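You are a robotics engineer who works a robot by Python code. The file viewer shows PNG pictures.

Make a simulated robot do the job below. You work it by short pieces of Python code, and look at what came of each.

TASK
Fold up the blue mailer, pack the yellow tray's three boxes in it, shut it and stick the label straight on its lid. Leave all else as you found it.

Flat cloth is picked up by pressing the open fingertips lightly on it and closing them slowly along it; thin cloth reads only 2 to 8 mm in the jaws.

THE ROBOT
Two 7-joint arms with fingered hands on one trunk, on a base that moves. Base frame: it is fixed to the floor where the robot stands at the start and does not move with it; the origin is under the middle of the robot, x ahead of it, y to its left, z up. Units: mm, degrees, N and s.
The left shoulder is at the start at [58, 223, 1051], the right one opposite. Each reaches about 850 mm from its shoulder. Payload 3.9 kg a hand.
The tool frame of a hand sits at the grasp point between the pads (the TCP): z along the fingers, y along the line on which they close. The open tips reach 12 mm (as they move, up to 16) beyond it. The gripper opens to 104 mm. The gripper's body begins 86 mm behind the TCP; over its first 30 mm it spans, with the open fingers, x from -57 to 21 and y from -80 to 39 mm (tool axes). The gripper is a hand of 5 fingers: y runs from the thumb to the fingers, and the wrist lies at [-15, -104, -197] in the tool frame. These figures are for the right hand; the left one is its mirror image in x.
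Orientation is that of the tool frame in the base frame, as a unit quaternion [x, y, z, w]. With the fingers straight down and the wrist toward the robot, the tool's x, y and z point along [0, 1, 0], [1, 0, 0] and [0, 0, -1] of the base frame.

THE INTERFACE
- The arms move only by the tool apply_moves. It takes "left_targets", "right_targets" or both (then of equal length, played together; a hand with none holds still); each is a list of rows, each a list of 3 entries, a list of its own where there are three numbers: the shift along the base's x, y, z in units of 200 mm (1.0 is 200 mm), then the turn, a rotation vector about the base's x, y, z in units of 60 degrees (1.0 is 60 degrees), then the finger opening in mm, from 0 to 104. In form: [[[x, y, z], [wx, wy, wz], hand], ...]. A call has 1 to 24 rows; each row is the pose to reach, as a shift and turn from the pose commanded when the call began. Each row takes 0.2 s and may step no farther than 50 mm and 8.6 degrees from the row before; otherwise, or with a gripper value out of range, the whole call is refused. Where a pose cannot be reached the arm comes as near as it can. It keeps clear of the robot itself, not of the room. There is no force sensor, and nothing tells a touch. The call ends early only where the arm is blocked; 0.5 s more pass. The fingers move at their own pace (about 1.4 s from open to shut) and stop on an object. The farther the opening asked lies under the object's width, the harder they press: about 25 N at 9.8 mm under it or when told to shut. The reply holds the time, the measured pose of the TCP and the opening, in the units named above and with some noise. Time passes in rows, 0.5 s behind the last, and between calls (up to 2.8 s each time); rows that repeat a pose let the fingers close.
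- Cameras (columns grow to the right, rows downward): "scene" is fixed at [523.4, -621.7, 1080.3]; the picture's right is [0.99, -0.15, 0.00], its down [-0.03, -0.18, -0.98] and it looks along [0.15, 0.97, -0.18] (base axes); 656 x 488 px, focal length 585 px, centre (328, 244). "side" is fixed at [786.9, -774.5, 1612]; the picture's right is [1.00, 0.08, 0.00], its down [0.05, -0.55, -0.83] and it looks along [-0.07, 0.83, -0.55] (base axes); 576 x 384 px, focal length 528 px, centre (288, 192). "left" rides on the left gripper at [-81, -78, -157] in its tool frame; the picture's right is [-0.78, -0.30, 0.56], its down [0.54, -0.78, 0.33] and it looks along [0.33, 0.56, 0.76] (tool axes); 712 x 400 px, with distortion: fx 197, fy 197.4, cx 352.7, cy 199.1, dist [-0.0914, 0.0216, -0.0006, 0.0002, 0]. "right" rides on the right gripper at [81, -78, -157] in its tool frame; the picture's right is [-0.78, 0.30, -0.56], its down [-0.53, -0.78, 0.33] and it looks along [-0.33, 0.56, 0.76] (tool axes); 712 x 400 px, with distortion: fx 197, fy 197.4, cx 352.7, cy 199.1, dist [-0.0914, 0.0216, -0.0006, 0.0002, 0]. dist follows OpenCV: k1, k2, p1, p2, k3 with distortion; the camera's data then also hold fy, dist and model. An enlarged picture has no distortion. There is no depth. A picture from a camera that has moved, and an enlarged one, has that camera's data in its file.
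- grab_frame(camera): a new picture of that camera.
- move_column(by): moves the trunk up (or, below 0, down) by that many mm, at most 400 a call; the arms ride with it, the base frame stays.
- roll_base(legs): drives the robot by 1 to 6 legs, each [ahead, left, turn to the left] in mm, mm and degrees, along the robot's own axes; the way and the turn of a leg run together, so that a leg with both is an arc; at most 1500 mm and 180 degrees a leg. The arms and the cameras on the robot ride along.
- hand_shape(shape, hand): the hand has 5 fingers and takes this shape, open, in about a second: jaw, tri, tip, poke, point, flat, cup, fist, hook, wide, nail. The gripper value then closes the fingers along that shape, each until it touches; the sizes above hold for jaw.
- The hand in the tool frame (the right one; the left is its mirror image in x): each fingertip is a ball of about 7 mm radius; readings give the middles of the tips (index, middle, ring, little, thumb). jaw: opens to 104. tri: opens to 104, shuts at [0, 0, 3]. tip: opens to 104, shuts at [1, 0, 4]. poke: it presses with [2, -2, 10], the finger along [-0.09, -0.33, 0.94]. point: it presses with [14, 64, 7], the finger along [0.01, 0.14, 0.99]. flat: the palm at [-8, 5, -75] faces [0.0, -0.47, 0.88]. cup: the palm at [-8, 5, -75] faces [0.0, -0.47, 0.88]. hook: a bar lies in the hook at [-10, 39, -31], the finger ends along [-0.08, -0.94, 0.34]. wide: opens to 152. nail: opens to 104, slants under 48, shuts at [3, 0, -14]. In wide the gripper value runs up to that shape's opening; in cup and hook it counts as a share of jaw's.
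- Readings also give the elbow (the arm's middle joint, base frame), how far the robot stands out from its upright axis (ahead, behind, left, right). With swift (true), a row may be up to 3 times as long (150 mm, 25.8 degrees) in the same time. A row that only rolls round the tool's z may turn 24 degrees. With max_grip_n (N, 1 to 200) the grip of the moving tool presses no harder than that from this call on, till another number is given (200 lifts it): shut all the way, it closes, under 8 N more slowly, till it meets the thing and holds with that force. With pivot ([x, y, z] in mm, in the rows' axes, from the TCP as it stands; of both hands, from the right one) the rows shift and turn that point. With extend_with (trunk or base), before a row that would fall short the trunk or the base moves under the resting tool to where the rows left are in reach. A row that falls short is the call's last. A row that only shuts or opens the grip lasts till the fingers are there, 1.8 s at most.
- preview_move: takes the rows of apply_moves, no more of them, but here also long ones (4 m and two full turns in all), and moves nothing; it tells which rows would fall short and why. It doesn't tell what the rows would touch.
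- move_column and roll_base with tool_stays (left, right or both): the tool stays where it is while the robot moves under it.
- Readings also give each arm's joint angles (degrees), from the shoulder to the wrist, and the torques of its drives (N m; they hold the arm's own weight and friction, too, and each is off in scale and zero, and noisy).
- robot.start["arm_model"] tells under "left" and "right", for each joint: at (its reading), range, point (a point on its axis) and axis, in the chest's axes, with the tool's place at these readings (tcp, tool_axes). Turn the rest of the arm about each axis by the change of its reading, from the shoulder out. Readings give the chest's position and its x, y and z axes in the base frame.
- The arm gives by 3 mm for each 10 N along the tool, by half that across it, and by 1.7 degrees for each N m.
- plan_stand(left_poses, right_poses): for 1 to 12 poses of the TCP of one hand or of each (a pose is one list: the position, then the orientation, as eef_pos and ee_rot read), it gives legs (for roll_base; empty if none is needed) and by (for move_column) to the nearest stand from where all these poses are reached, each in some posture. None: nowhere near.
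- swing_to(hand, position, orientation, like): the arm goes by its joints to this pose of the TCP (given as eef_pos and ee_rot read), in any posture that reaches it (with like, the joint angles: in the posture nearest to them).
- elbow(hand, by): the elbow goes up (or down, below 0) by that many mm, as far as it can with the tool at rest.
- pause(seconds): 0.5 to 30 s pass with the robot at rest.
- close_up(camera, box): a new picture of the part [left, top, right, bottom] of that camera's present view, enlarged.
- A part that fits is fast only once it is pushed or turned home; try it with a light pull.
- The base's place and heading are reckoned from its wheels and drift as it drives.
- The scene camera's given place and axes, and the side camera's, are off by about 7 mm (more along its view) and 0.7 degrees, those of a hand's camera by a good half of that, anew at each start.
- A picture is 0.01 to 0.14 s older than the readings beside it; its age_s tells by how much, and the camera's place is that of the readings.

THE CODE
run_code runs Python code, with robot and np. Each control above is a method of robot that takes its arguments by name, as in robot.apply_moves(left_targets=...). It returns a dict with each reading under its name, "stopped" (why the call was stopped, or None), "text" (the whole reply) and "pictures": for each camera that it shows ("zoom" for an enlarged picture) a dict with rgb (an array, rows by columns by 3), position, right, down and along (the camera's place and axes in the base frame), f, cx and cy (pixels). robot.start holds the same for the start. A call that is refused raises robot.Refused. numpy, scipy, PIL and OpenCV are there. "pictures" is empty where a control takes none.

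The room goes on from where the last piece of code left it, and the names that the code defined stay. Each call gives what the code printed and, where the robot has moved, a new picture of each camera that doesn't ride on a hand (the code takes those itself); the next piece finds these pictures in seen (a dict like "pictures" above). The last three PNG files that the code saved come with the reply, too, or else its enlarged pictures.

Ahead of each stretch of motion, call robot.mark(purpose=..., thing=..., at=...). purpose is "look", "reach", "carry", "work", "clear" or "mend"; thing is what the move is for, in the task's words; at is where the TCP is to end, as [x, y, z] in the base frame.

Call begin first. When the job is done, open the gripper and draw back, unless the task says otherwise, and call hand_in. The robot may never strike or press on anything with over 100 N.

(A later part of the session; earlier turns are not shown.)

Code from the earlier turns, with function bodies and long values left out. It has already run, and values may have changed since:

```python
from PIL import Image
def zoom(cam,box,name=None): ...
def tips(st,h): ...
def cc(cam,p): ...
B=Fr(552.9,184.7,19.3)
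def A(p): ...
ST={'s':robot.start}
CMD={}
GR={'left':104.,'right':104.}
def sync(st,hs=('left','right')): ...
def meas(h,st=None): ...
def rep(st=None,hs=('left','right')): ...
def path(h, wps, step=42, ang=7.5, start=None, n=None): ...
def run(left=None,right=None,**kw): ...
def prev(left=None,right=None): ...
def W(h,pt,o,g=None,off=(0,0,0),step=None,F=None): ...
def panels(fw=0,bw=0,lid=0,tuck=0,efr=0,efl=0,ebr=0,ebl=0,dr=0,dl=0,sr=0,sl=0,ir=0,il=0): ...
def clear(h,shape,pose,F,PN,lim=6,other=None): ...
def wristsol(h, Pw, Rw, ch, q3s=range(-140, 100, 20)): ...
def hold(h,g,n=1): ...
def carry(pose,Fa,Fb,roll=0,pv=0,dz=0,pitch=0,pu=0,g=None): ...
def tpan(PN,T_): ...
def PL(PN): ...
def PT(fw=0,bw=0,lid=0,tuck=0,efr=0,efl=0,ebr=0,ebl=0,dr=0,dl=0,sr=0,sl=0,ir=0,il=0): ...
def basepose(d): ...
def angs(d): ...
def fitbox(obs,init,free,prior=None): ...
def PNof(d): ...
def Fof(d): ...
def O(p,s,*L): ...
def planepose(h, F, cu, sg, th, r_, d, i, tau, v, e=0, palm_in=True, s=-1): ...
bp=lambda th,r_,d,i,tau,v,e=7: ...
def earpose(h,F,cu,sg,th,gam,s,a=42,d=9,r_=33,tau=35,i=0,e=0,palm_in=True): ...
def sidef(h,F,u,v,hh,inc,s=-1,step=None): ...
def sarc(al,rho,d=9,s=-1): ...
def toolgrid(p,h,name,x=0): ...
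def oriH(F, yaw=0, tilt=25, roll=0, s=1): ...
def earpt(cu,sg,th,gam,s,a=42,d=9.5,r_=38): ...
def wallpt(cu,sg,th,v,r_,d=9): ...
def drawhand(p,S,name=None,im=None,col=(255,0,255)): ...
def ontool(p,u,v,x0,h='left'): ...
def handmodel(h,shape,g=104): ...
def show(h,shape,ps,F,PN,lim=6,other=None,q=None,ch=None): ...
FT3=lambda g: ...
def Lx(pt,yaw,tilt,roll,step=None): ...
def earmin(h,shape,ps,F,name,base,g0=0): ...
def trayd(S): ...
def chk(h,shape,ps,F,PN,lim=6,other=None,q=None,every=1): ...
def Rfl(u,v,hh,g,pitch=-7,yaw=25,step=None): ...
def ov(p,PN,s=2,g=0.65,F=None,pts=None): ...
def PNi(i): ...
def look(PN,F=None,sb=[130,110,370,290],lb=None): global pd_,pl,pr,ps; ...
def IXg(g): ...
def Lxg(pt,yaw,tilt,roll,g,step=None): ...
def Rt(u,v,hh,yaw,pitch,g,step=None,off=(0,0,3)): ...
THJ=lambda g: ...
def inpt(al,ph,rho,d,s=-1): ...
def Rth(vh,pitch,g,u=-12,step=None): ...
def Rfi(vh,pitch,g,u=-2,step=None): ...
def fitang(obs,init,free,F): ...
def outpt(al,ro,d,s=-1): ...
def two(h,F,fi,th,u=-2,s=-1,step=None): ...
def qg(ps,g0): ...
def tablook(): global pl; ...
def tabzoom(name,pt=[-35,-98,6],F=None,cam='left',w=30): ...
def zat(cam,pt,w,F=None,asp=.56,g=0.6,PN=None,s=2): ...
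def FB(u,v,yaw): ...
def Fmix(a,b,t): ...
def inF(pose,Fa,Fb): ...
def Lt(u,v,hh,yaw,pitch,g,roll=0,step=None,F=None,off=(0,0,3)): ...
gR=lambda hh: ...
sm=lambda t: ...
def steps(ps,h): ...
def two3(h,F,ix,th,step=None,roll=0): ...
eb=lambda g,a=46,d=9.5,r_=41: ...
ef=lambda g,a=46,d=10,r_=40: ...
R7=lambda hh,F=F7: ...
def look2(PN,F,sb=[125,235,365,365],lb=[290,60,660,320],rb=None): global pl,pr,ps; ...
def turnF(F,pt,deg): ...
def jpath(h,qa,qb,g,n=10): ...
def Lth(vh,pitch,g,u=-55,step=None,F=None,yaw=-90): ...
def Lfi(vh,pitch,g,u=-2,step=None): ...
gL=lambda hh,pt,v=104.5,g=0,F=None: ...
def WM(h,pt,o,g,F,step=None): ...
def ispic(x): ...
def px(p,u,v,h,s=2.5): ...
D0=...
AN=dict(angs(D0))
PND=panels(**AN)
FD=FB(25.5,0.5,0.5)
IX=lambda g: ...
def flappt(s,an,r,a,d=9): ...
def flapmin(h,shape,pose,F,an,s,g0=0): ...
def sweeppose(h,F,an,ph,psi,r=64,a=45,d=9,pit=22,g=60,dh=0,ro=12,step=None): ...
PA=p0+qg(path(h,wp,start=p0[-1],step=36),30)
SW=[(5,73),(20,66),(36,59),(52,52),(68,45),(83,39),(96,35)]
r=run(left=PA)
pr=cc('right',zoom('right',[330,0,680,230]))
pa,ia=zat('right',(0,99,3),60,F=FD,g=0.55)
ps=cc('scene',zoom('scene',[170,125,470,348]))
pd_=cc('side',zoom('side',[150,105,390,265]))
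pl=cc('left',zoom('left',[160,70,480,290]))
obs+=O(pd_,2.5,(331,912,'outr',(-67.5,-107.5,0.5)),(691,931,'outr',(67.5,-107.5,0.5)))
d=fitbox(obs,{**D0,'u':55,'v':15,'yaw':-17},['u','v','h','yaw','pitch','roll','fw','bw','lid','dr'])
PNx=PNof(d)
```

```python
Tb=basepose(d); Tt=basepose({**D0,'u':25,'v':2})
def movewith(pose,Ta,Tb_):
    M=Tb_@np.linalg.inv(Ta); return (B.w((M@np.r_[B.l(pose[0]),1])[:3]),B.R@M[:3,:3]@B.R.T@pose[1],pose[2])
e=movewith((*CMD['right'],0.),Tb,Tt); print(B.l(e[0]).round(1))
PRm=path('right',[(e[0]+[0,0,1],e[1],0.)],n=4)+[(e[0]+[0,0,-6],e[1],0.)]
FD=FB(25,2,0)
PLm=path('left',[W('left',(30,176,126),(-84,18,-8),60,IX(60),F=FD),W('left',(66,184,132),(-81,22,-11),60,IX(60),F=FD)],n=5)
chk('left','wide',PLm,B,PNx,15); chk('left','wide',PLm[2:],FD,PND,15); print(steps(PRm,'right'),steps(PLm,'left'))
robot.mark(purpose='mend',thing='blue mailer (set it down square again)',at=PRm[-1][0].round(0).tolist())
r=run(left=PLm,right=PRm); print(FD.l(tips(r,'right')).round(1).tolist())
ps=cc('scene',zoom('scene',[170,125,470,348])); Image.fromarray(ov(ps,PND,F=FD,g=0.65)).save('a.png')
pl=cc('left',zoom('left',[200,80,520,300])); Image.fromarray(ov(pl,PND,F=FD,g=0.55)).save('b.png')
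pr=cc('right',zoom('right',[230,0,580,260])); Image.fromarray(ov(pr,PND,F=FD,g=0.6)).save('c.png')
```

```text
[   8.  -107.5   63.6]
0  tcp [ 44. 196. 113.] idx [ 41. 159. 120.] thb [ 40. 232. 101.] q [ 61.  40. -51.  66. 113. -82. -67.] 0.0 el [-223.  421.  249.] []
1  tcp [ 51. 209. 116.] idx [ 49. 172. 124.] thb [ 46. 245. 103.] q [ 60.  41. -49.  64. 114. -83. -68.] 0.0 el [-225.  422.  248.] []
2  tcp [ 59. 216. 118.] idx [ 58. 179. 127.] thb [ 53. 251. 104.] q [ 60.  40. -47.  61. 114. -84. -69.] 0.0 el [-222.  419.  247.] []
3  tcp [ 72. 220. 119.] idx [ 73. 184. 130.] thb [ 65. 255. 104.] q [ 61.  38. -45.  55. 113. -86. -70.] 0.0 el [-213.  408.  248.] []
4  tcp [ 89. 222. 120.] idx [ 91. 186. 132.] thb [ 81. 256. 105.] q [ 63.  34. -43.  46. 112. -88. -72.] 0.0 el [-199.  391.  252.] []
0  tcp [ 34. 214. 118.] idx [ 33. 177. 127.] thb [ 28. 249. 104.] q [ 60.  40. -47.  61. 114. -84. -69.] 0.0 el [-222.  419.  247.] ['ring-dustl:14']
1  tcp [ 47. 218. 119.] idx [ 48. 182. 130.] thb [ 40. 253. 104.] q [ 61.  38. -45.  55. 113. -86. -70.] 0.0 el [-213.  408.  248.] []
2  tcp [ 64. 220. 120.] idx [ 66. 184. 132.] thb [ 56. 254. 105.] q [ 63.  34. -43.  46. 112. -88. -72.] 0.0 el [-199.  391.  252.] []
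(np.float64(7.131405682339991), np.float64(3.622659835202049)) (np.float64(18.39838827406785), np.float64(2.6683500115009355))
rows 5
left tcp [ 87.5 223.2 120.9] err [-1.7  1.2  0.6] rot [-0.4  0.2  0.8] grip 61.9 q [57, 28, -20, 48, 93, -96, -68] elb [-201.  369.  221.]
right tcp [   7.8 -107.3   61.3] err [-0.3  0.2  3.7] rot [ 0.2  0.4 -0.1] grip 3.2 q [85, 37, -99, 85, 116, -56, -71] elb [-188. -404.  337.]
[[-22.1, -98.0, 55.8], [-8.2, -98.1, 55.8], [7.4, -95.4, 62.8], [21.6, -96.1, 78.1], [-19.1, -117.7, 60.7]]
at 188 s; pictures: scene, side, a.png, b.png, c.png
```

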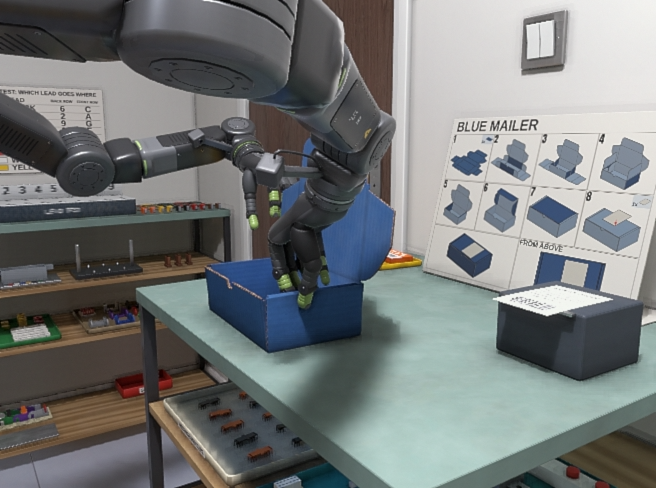

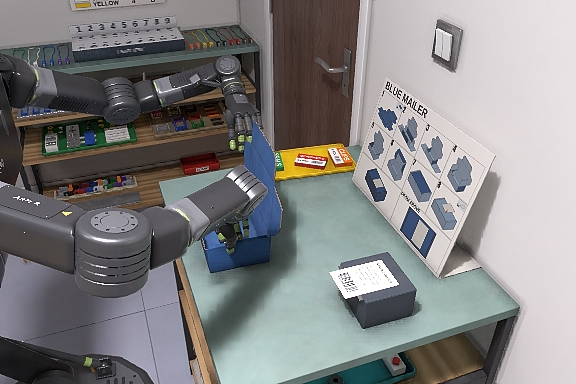

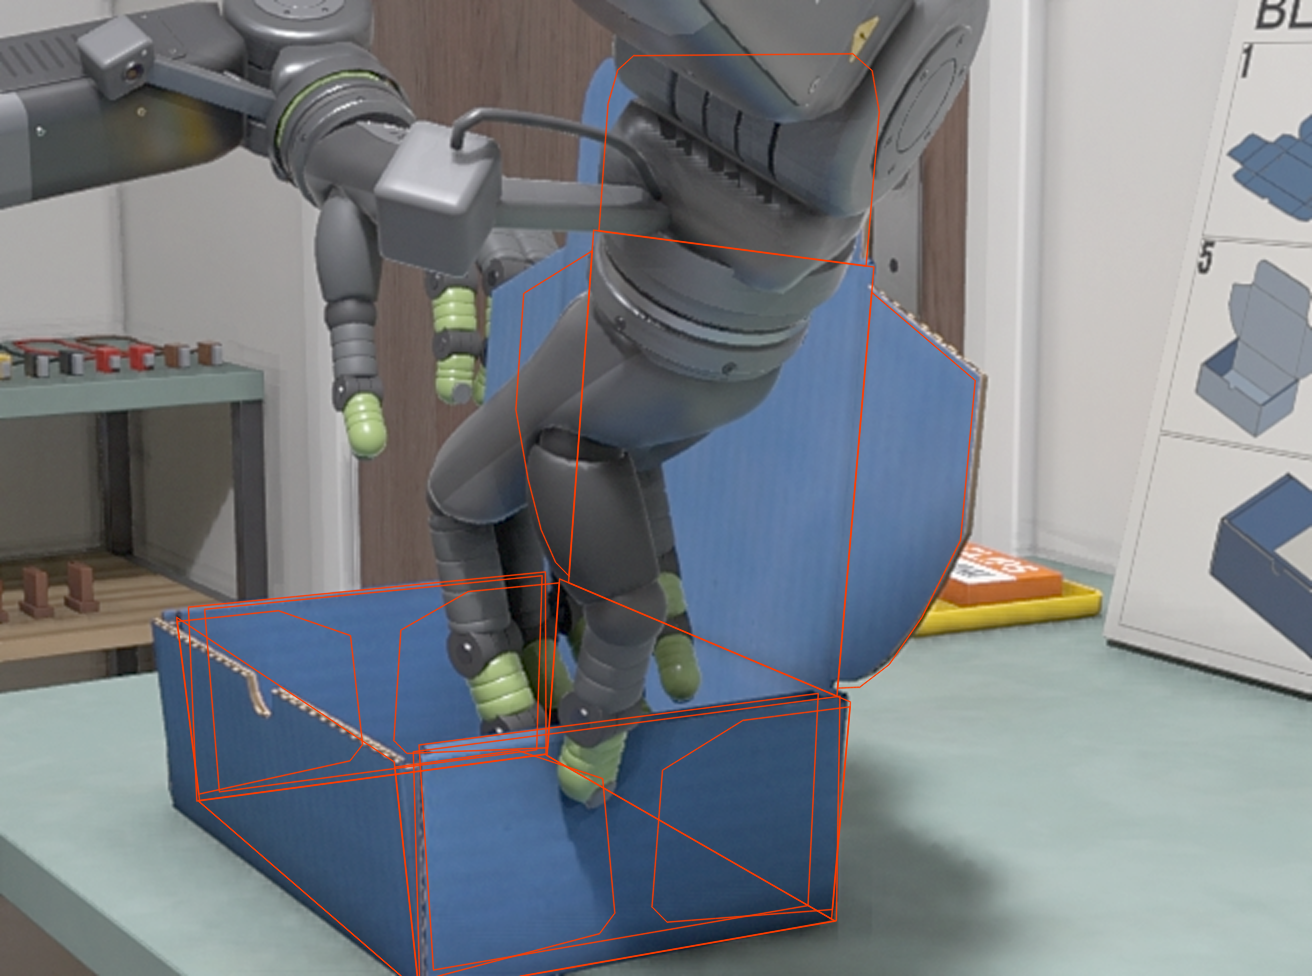

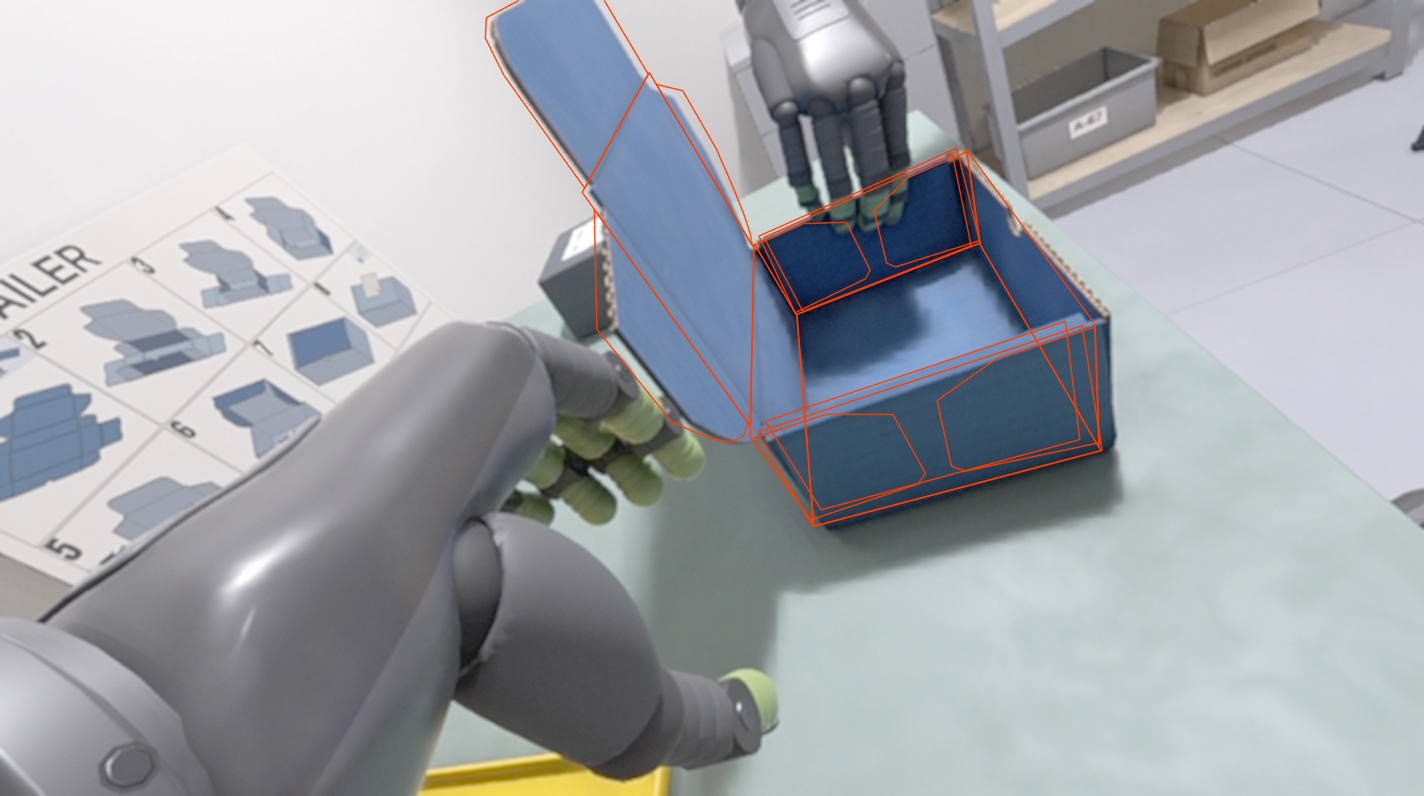

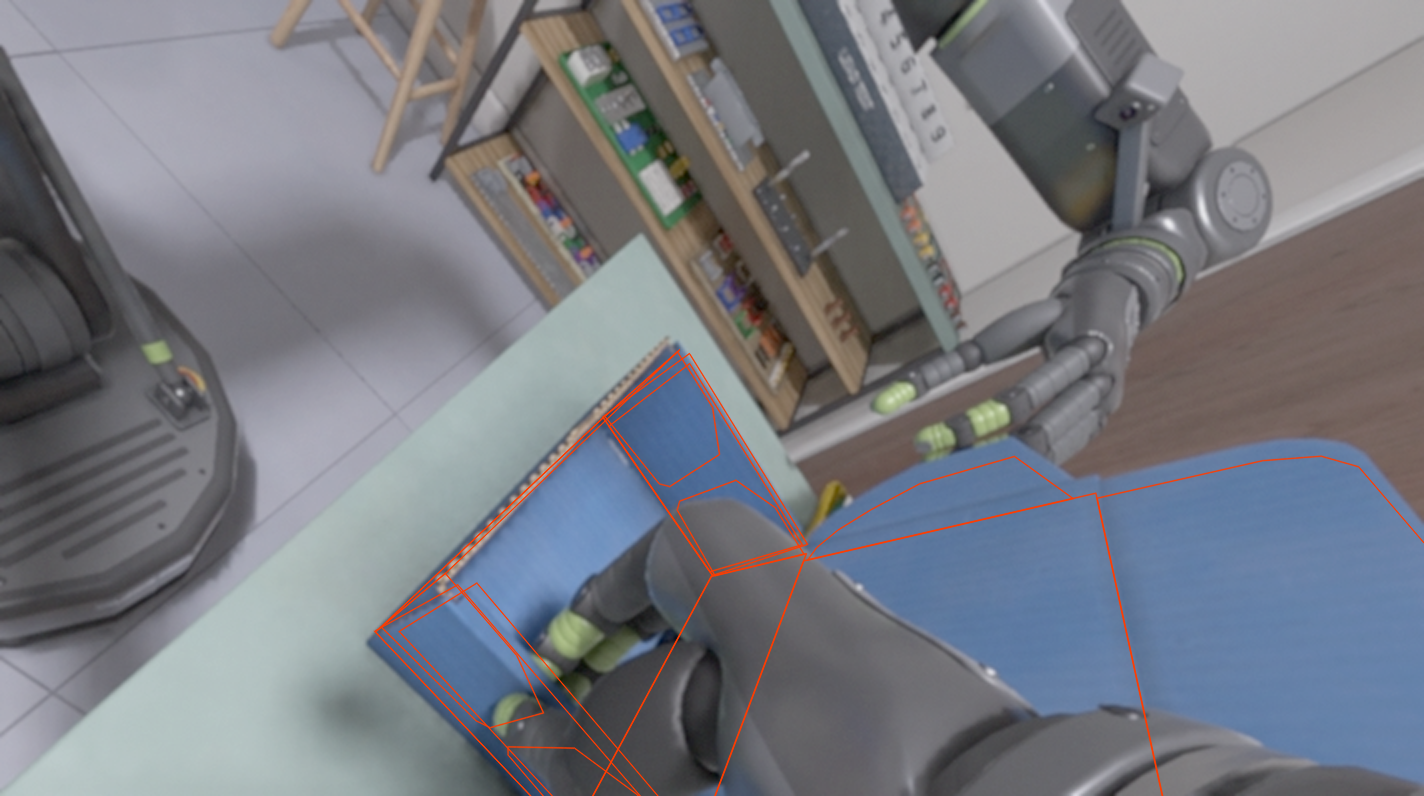

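```python
FD=FB(21.5,1.5,2)
Image.fromarray(ov(pl,PND,F=FD,g=0.55)).save('c.png')
h='left'
PA=path(h,[W(h,(93,175,133),(-80,22,-12),60,IX(60),F=FD),sweeppose(h,FD,AN,0,78,d=17,a=48)],step=30)
PS=[sweeppose(h,FD,AN,ph,psi,dh=-ph*0.03,ro=12-ph*0.05) for ph,psi in SW]
chk(h,'wide',PA,FD,PND,8); print(steps(PA+PS,h))
robot.mark(purpose='work',thing="fold the mailer's left dust flap in",at=PS[-1][0].round(0).tolist())
r=run(left=PA+PS,right=[(CMD['right'][0]+[0,0,-3],CMD['right'][1],0.)])
print(FD.l(tips(r,'left')).round(1).tolist(),FD.l(tips(r,'right')).round(1).tolist())
PN1=panels(**{**AN,'dl':96})
ps=cc('scene',zoom('scene',[170,135,470,358])); Image.fromarray(ov(ps,PN1,F=FD,g=0.65)).save('a.png')
pr=cc('right',zoom('right',[280,0,630,260])); Image.fromarray(ov(pr,PN1,F=FD,g=0.6)).save('b.png')
pl=cc('left',zoom('left',[200,60,560,300])); Image.fromarray(ov(pl,PN1,F=FD,g=0.55)).save('c.png')
```

```text
0  tcp [ 91. 207. 121.] idx [ 94. 171. 133.] thb [ 82. 240. 105.] q [ 64.  31. -41.  44. 109. -86. -70.] 0.0 el [-191.  378.  252.] []
1  tcp [ 91. 181. 119.] idx [ 95. 145. 131.] thb [ 81. 214. 104.] q [ 62.  30. -40.  49. 108. -82. -65.] 0.0 el [-194.  375.  241.] []
(np.float64(25.388412907883136), np.float64(7.045509472880555))
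rows 9
left tcp [ 21.2 130.8 123.8] err [-2.   3.1  1.6] rot [-0.9 -0.6  1.1] grip 60.6 q [23, 32, -18, 117, 45, -62, 7] elb [-330.  391.  115.]
right tcp [   8.  -106.9   60.8] err [-0.   0.6  6.2] rot [ 0.3 -0.1  0.3] grip 3.5 q [85, 37, -99, 84, 116, -56, -71] elb [-186. -405.  334.]
[[31.5, 106.8, 135.8], [41.3, 120.6, 132.7], [48.5, 133.3, 135.4], [55.8, 150.3, 146.0], [-24.6, 146.6, 106.9]] [[-23.1, -96.8, 54.4], [-8.3, -95.2, 55.8], [8.4, -92.5, 61.4], [21.8, -95.7, 78.0], [-18.8, -114.2, 61.1]]
at 190 s; pictures: scene, side, a.png, b.png, c.png
```

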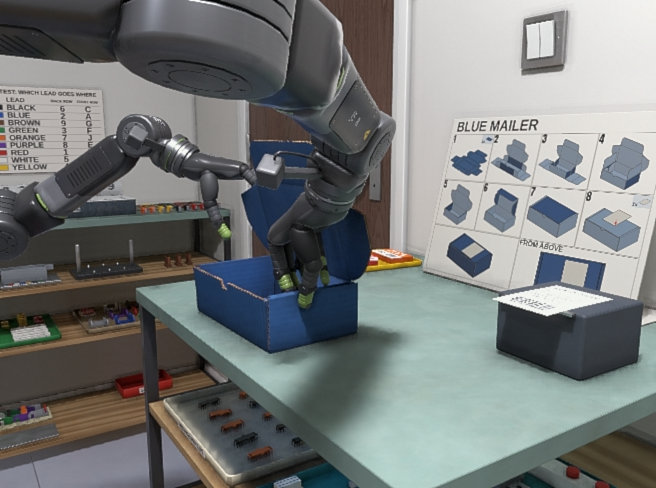

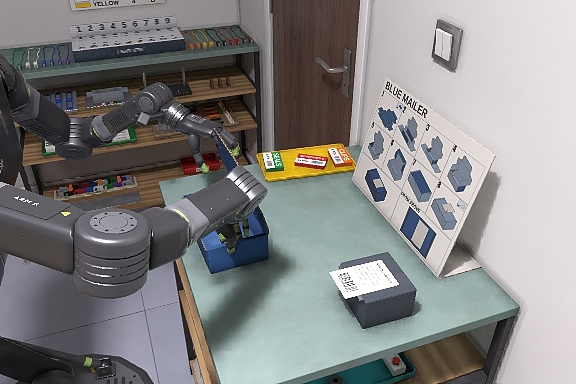

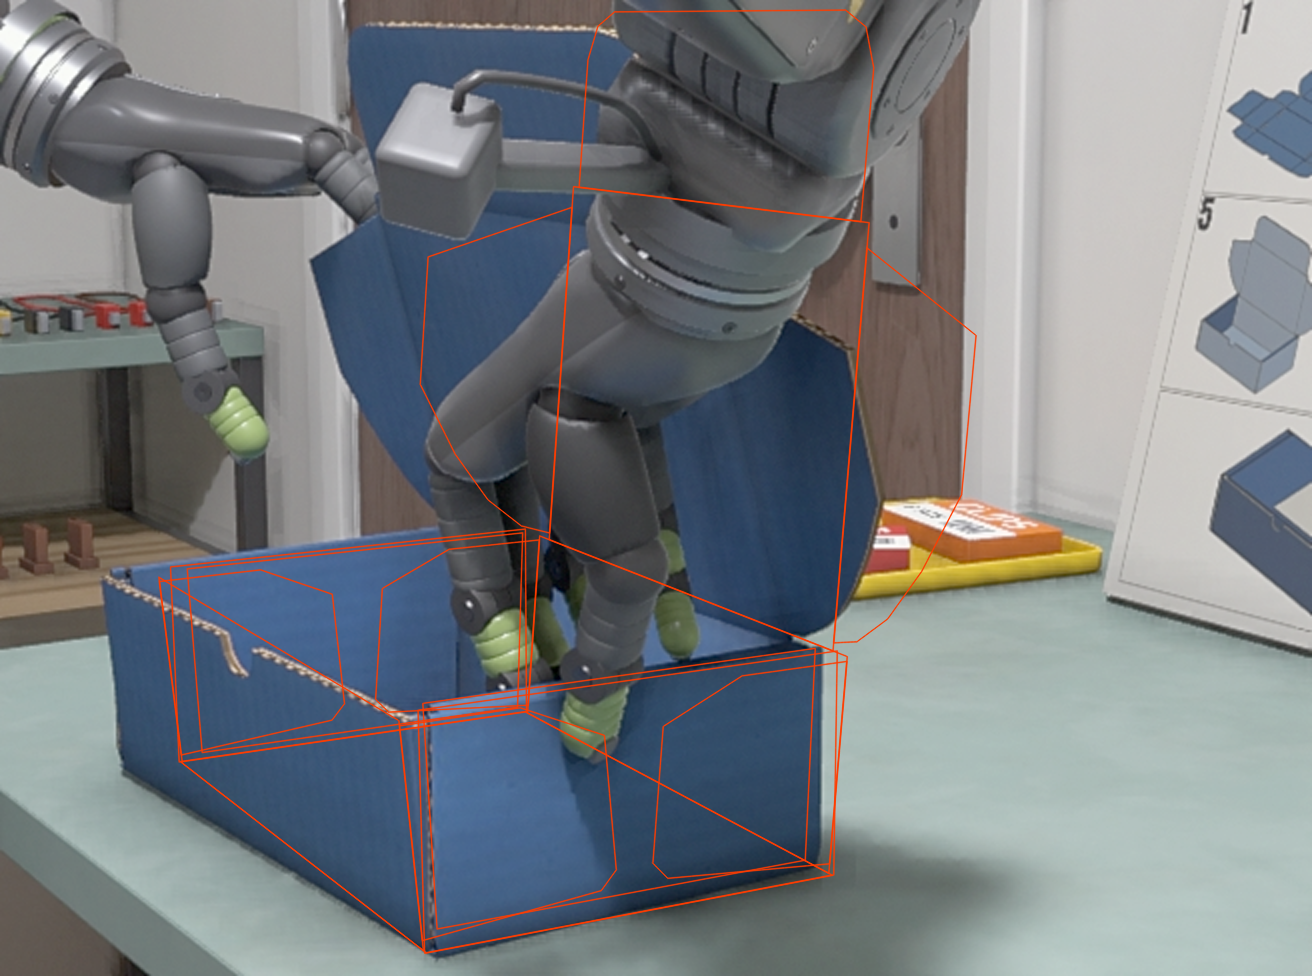

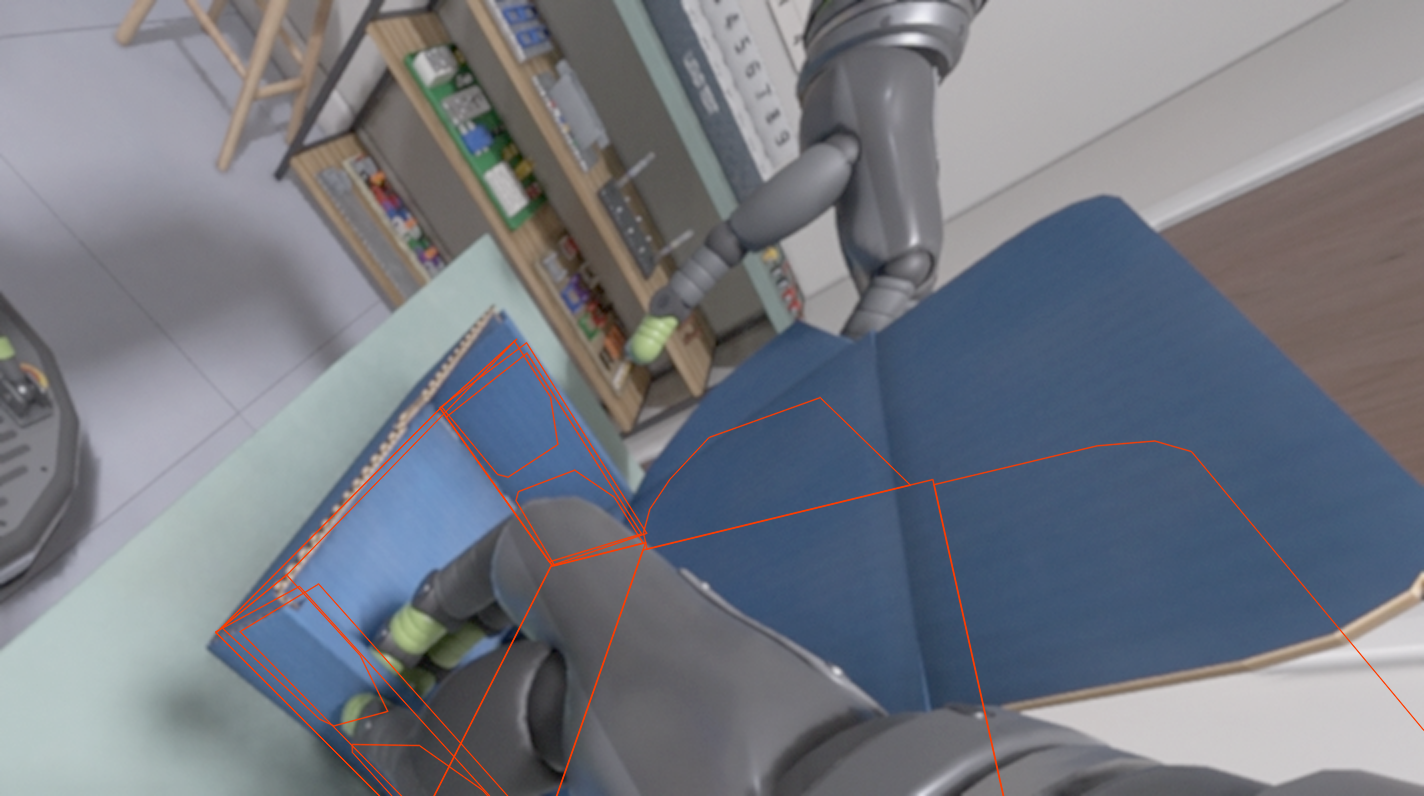

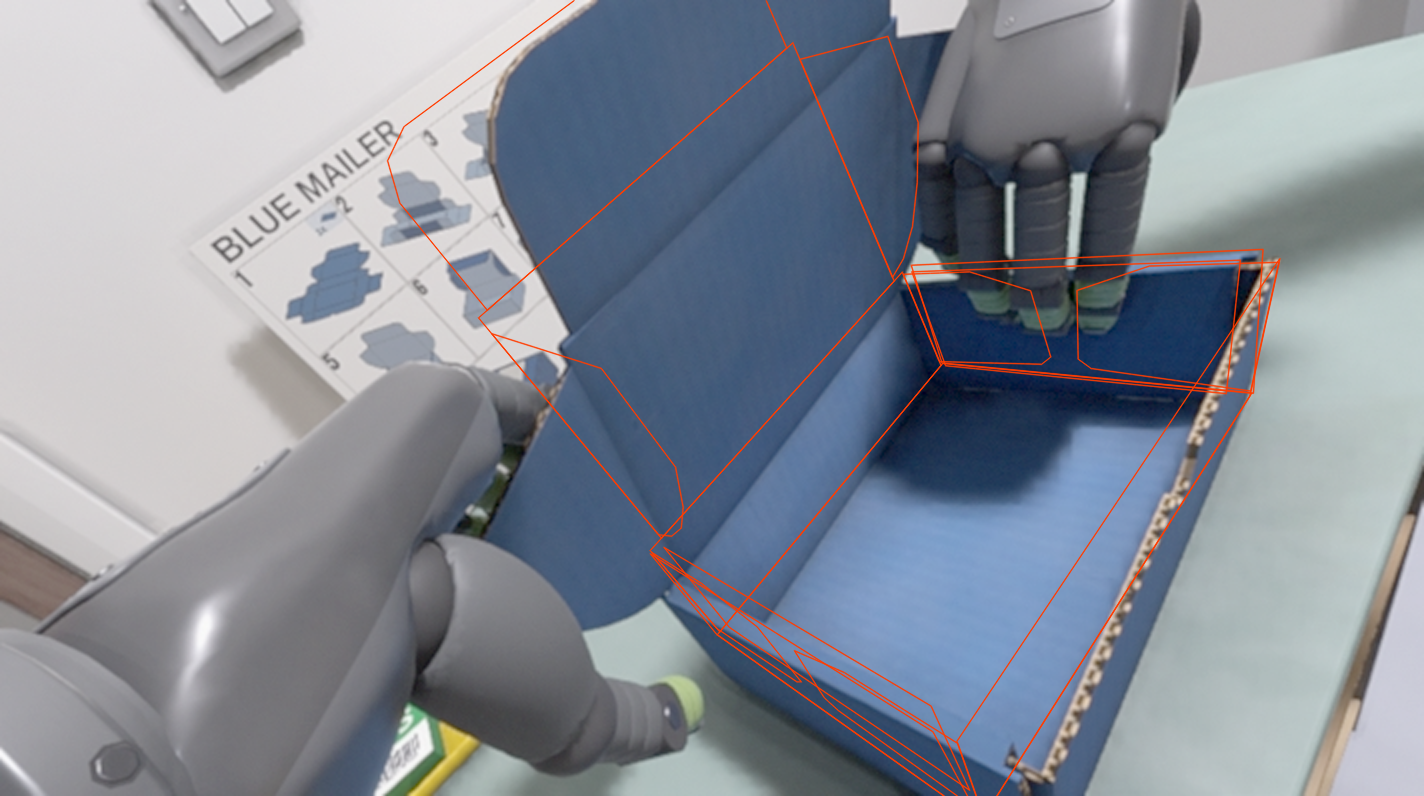

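```python
obs=O(ps,2,(436,958,'outr',(-67.5,-107.5,0.5)),(820,867,'outr',(67.5,-107.5,0.5)),(426,714,'outr',(-68,-177.5,0.5)),(822,650,'outr',(68,-177.5,0.5)),(103,579,'front',(-134.5,105.5,1.5)),(122,772,'front',(-67,105.5,0.5)),(848,349,'dustr',(237,-156,1.5)),(880,500,'dustr',(192,-156,1.5)),(311,259,'dustl',(237,156,1.5)))
obs+=O(pl,2,(563,347,'lid',(264.5,97.5,1.5)),(895,18,'lid',(264.5,-97.5,1.5)),(1277,262,'front',(-134.5,-105.5,1.5)),(1050,782,'front',(-134.5,105.5,1.5)),(666,595,'back',(134.5,105.5,1.5)))
obs+=O(pr,2,(875,332,'lid',(264.5,97.5,1.5)),(799,321,'dustl',(237,156,1.5)),(492,308,'front',(-134.5,105.5,1.5)))
d=fitbox(obs,{**D0,'u':12,'v':2,'yaw':7,'lid':15,'dl':20},['u','v','yaw','fw','bw','lid','dr','dl','roll','h'])
PNx=PNof(d); FE=Fof(d)
Image.fromarray(ov(ps,PNx,F=B,g=0.65)).save('a.png'); Image.fromarray(ov(pl,PNx,F=B,g=0.55)).save('b.png')
T_=np.linalg.inv(basepose(d)@PT(**angs(d))['dustl']); tp=B.l(tips(ST['s'],'left')); print('tips in flap coords',[( (T_@np.r_[t,1])[:3]-[134.5,97.5,1.5]).round(1).tolist() for t in tp])
print(clear('left','wide',(*meas('left'),60),B,PNx,6)); print(clear('right','jaw',(*meas('right'),6),B,{k:v for k,v in PNx.items() if k in('lid','tuck','dustr')},25))
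```

```text
{'u': 12.1, 'v': 7.6, 'yaw': 8.0, 'fw': 83.9, 'bw': 94.1, 'lid': 10.7, 'dr': -3.6, 'dl': 1.5, 'roll': 0.9, 'h': 0.0} res [0.7 1.6 1.  1.4 1.  1.8 1.7 1.2 1.1 1.7 0.7 1.2 0.6 2.4 4.6 1.8 2.3]
tips in flap coords [[66.2, -0.1, -5.8], [60.2, 12.3, -16.2], [60.4, 23.9, -25.4], [68.2, 40.0, -37.2], [50.8, 46.4, 50.4]]
['index-lid:-3', 'index-dustl:-3']
['little-lid:15', 'little-dustr:17', 'palm-lid:13', 'palm-tuck:19', 'palm-dustr:8']
at 190 s; pictures: a.png, b.png
```

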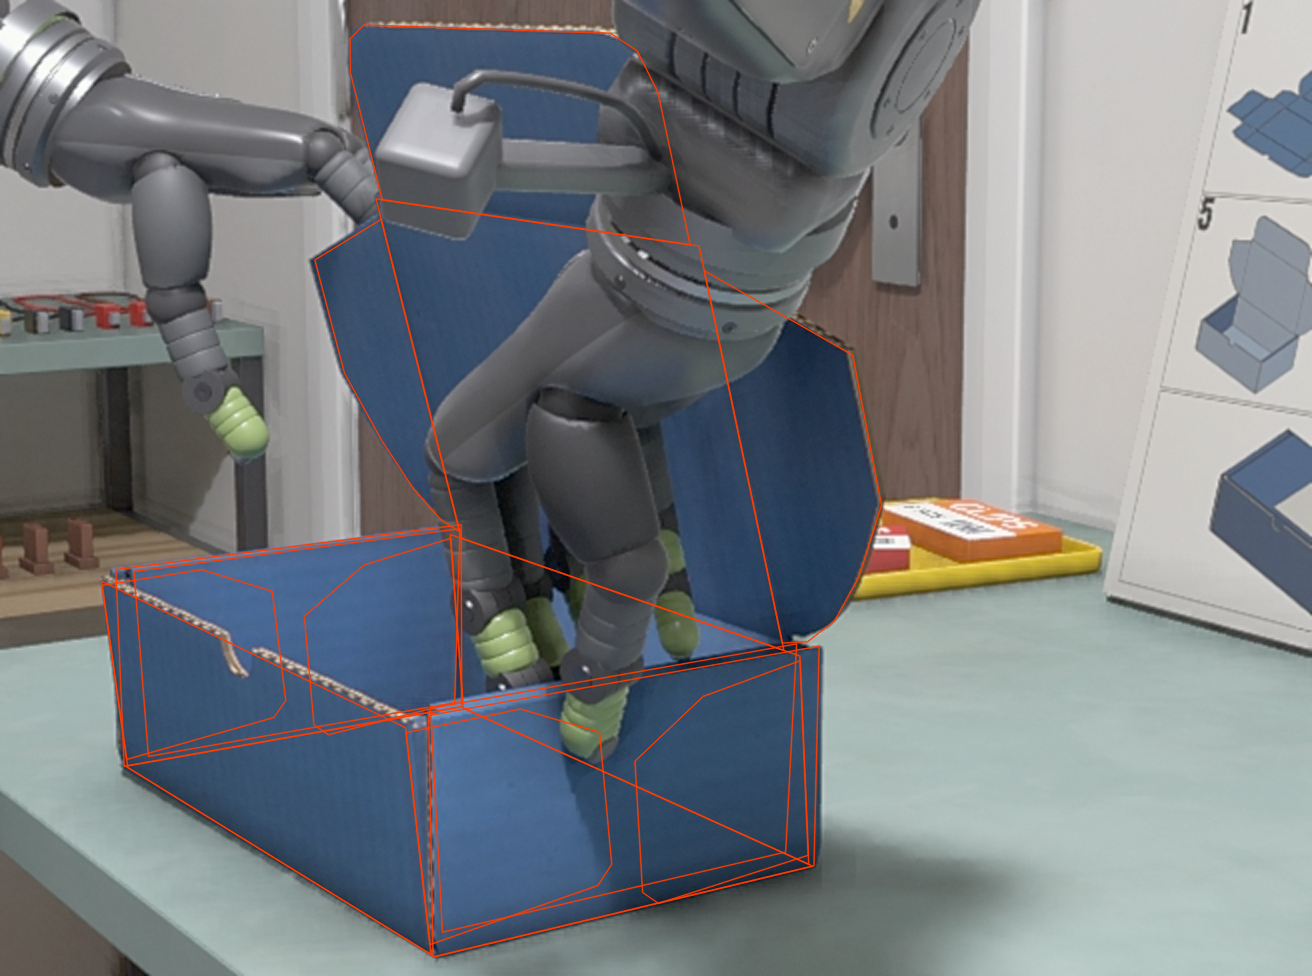

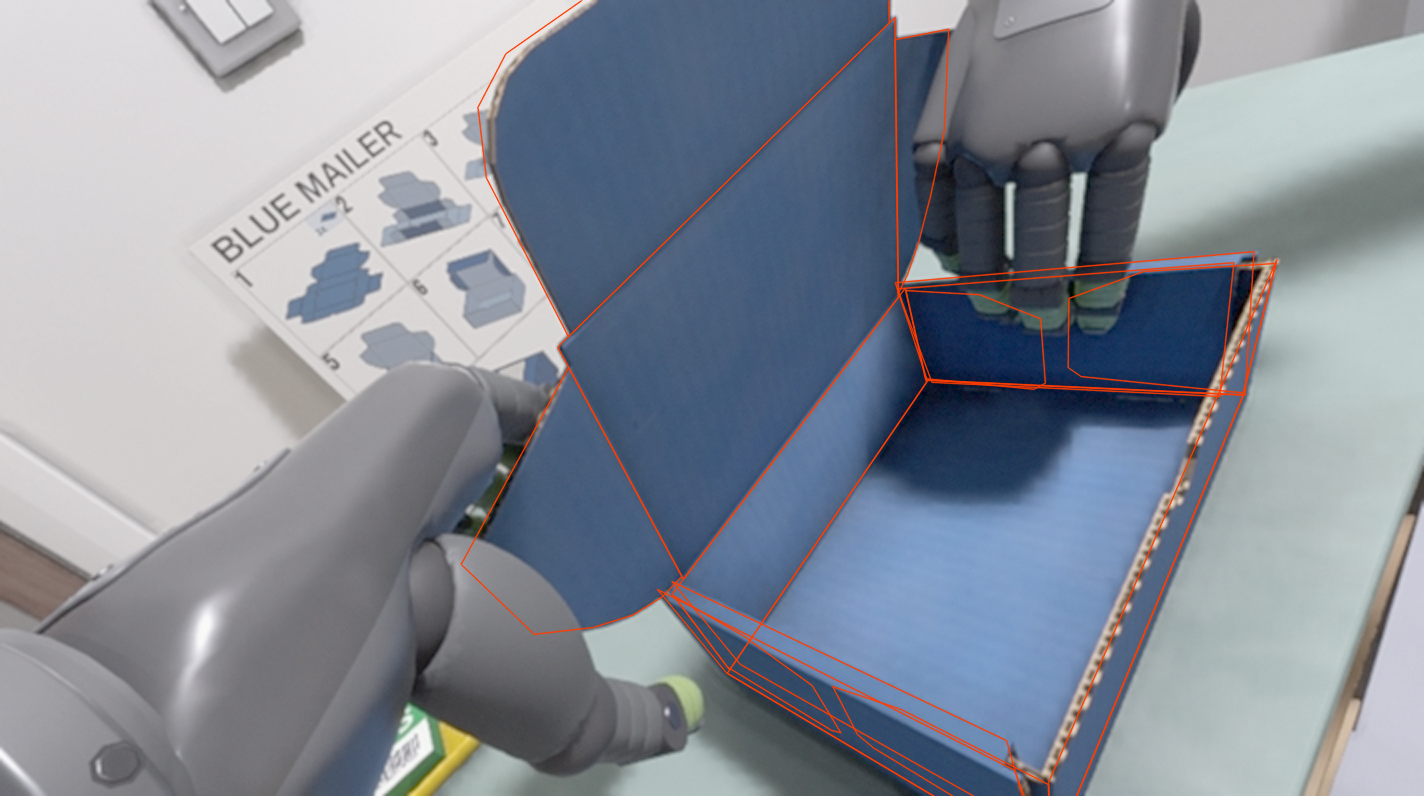

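```python
h='left'
ANe=angs(d); ANe={k:float(v) for k,v in ANe.items()}; ANe.update(dl=0,dr=0)
ANb={**ANe,'bw':84,'lid':-4}
FF=turnF(FE,(-18,-108,0),-2)
def thpose(F,an,r,a,dd,o,g,step=None): return W('left',flappt(1,an,r,a,-dd),o,g,THJ(g),F=F,step=step)
wp=[thpose(FE,ANe,54,26,30,(-34,19,-14),60),thpose(FE,ANe,56,12,9,(-26,16,-20),60),thpose(FF,ANb,56,12,9,(-22,14,-22),60,14)]
PB=path(h,wp,step=20)
ANm={**ANe,'bw':90,'lid':5}
for i,p_ in enumerate(PB):
    print(i,FE.l(p_[0]).round(0),'| now',clear(h,'wide',p_,FE,{k:v for k,v in panels(**ANe).items()},6),'| end',clear(h,'wide',p_,FF,panels(**ANb),6))
wp2=[thpose(FF,ANb,58,34,28,(-19,12,-18),64),thpose(FF,ANb,58,85,32,(-15,8,-10),72),W(h,(150,262,105),(-8,2,-2),78),W(h,(196,300,75),(-6,0,0),78)]
PC=qg(path(h,wp2,start=PB[-1],step=40),60)
chk(h,'wide',PC,FF,panels(**{**ANb,'bw':86,'lid':0}),10); print(steps(PB+PC,h)); prev(left=PB+PC)
```

```text
0 [ 44. 109. 126.] | now [] | end ['middle-lid:0', 'middle-dustl:-1', 'ring-dustl:-10', 'little-dustl:-8']
1 [ 62. 102. 130.] | now ['thumb-dustl:-6'] | end ['index-lid:-10', 'index-tuck:5', 'index-dustl:-7', 'middle-lid:-2', 'middle-dustl:-7', 'ring-dustl:-5', 'little-dustl:-6']
2 [ 78.  97. 133.] | now ['thumb-lid:3', 'thumb-dustl:-13'] | end ['index-lid:-3', 'index-tuck:0', 'index-dustl:-3', 'middle-dustl:5', 'little-dustl:4']
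3 [ 92.  95. 134.] | now ['thumb-lid:4', 'thumb-dustl:-1'] | end []
4 [106.  94. 135.] | now [] | end []
5 [117.  95. 136.] | now [] | end ['thumb-lid:6', 'thumb-dustl:-0']
0  tcp [ 94. 128. 140.] idx [130. 112. 146.] thb [ 55. 138. 131.] q [ 46.  37. -37. 101.  45. -64.  36.] 0.0 el [-253.  408.  189.] []
1  tcp [ 94. 165. 140.] idx [134. 148. 144.] thb [ 53. 175. 131.] q [ 61.  48. -58. 102.  50. -59.  45.] 0.0 el [-250.  454.  261.] []
2  tcp [104. 193. 135.] idx [144. 177. 137.] thb [ 62. 203. 128.] q [ 66.  51. -65.  99.  54. -58.  43.] 0.0 el [-250.  463.  284.] []
3  tcp [129. 217. 122.] idx [172. 200. 122.] thb [ 85. 228. 116.] q [ 67.  49. -65.  91.  56. -58.  36.] 0.0 el [-241.  455.  282.] []
4  tcp [158. 237. 106.] idx [200. 220. 105.] thb [113. 248. 102.] q [ 68.  45. -65.  81.  57. -58.  28.] 0.0 el [-227.  440.  279.] []
5  tcp [183. 256.  92.] idx [226. 240.  89.] thb [138. 266.  89.] q [ 67.  41. -63.  71.  58. -58.  22.] 0.0 el [-215.  424.  273.] []
6  tcp [210. 272.  75.] idx [253. 257.  72.] thb [165. 282.  73.] q [ 67.  36. -60.  60.  57. -56.  14.] 0.0 el [-200.  401.  267.] []
(np.float64(38.33470991181349), np.float64(7.208684685009132))
rows 13 every row is in reach
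left fingertips at the last pose, as now bent (base frame): [[673.0, 538.0, 892.0], [670.0, 553.0, 891.0], [667.0, 569.0, 895.0], [665.0, 585.0, 908.0], [599.0, 524.0, 892.0]]
at 190 s; pictures: scene, side
```

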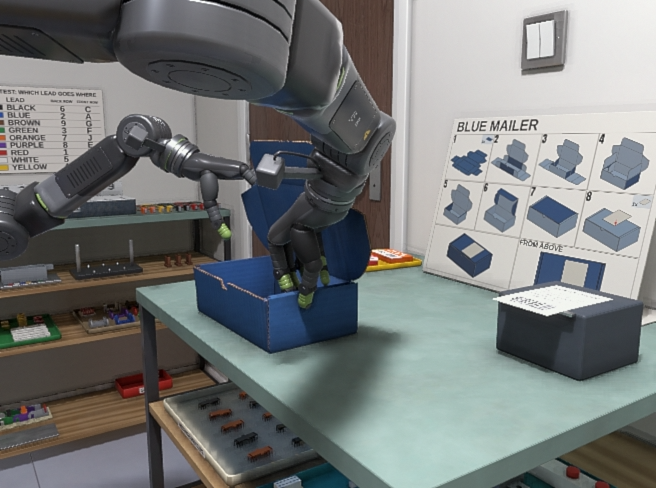

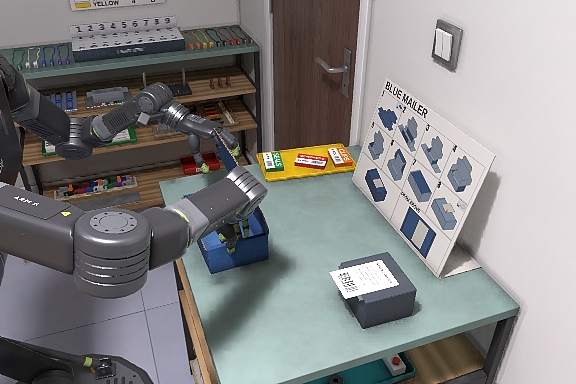

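```python
robot.mark(purpose='mend',thing="mailer's lid (stand it back up)",at=PB[-1][0].round(0).tolist())
r=run(left=PB)
if not r['stopped']:
    robot.mark(purpose='reach',thing='green box in the yellow tray',at=B.w([201,304,12]).round(0).tolist())
    r=run(left=PC); rep(r,['right'])
PN1=panels(**{**ANb,'bw':86,'lid':0})
ps=cc('scene',zoom('scene',[170,135,470,358])); Image.fromarray(ov(ps,PN1,F=FF,g=0.65)).save('a.png')
pl=cc('left',robot.grab_frame(camera='left')['pictures']['left']); Image.fromarray(ov(pl,PN1,F=FF,g=0.7)).save('b.png')
pr=cc('right',zoom('right',[280,0,630,260])); Image.fromarray(ov(pr,PN1,F=FF,g=0.6)).save('c.png')
```

```text
rows 6
left tcp [112.5 120.8 136. ] err [-2.6  2.6  0.3] rot [-0.2 -0.1  0.9] grip 60.3 q [38, 20, -19, 96, 40, -69, 20] elb [-255.  330.  134.]
rows 7
left tcp [193.6 301.1  76.1] err [-2.4  1.1  1.1] rot [-0.1 -0.5  0.7] grip 78.2 q [54, 26, -24, 62, 35, -69, 3] elb [-204.  357.  202.]
right tcp [   8.4 -105.    60.1] err [0.3 2.5 5.5] rot [0.3 0.1 0.1] grip 2.9 q [85, 37, -99, 84, 116, -56, -71] elb [-189. -406.  332.]
at 195 s; pictures: scene, side, a.png, b.png, c.png
```

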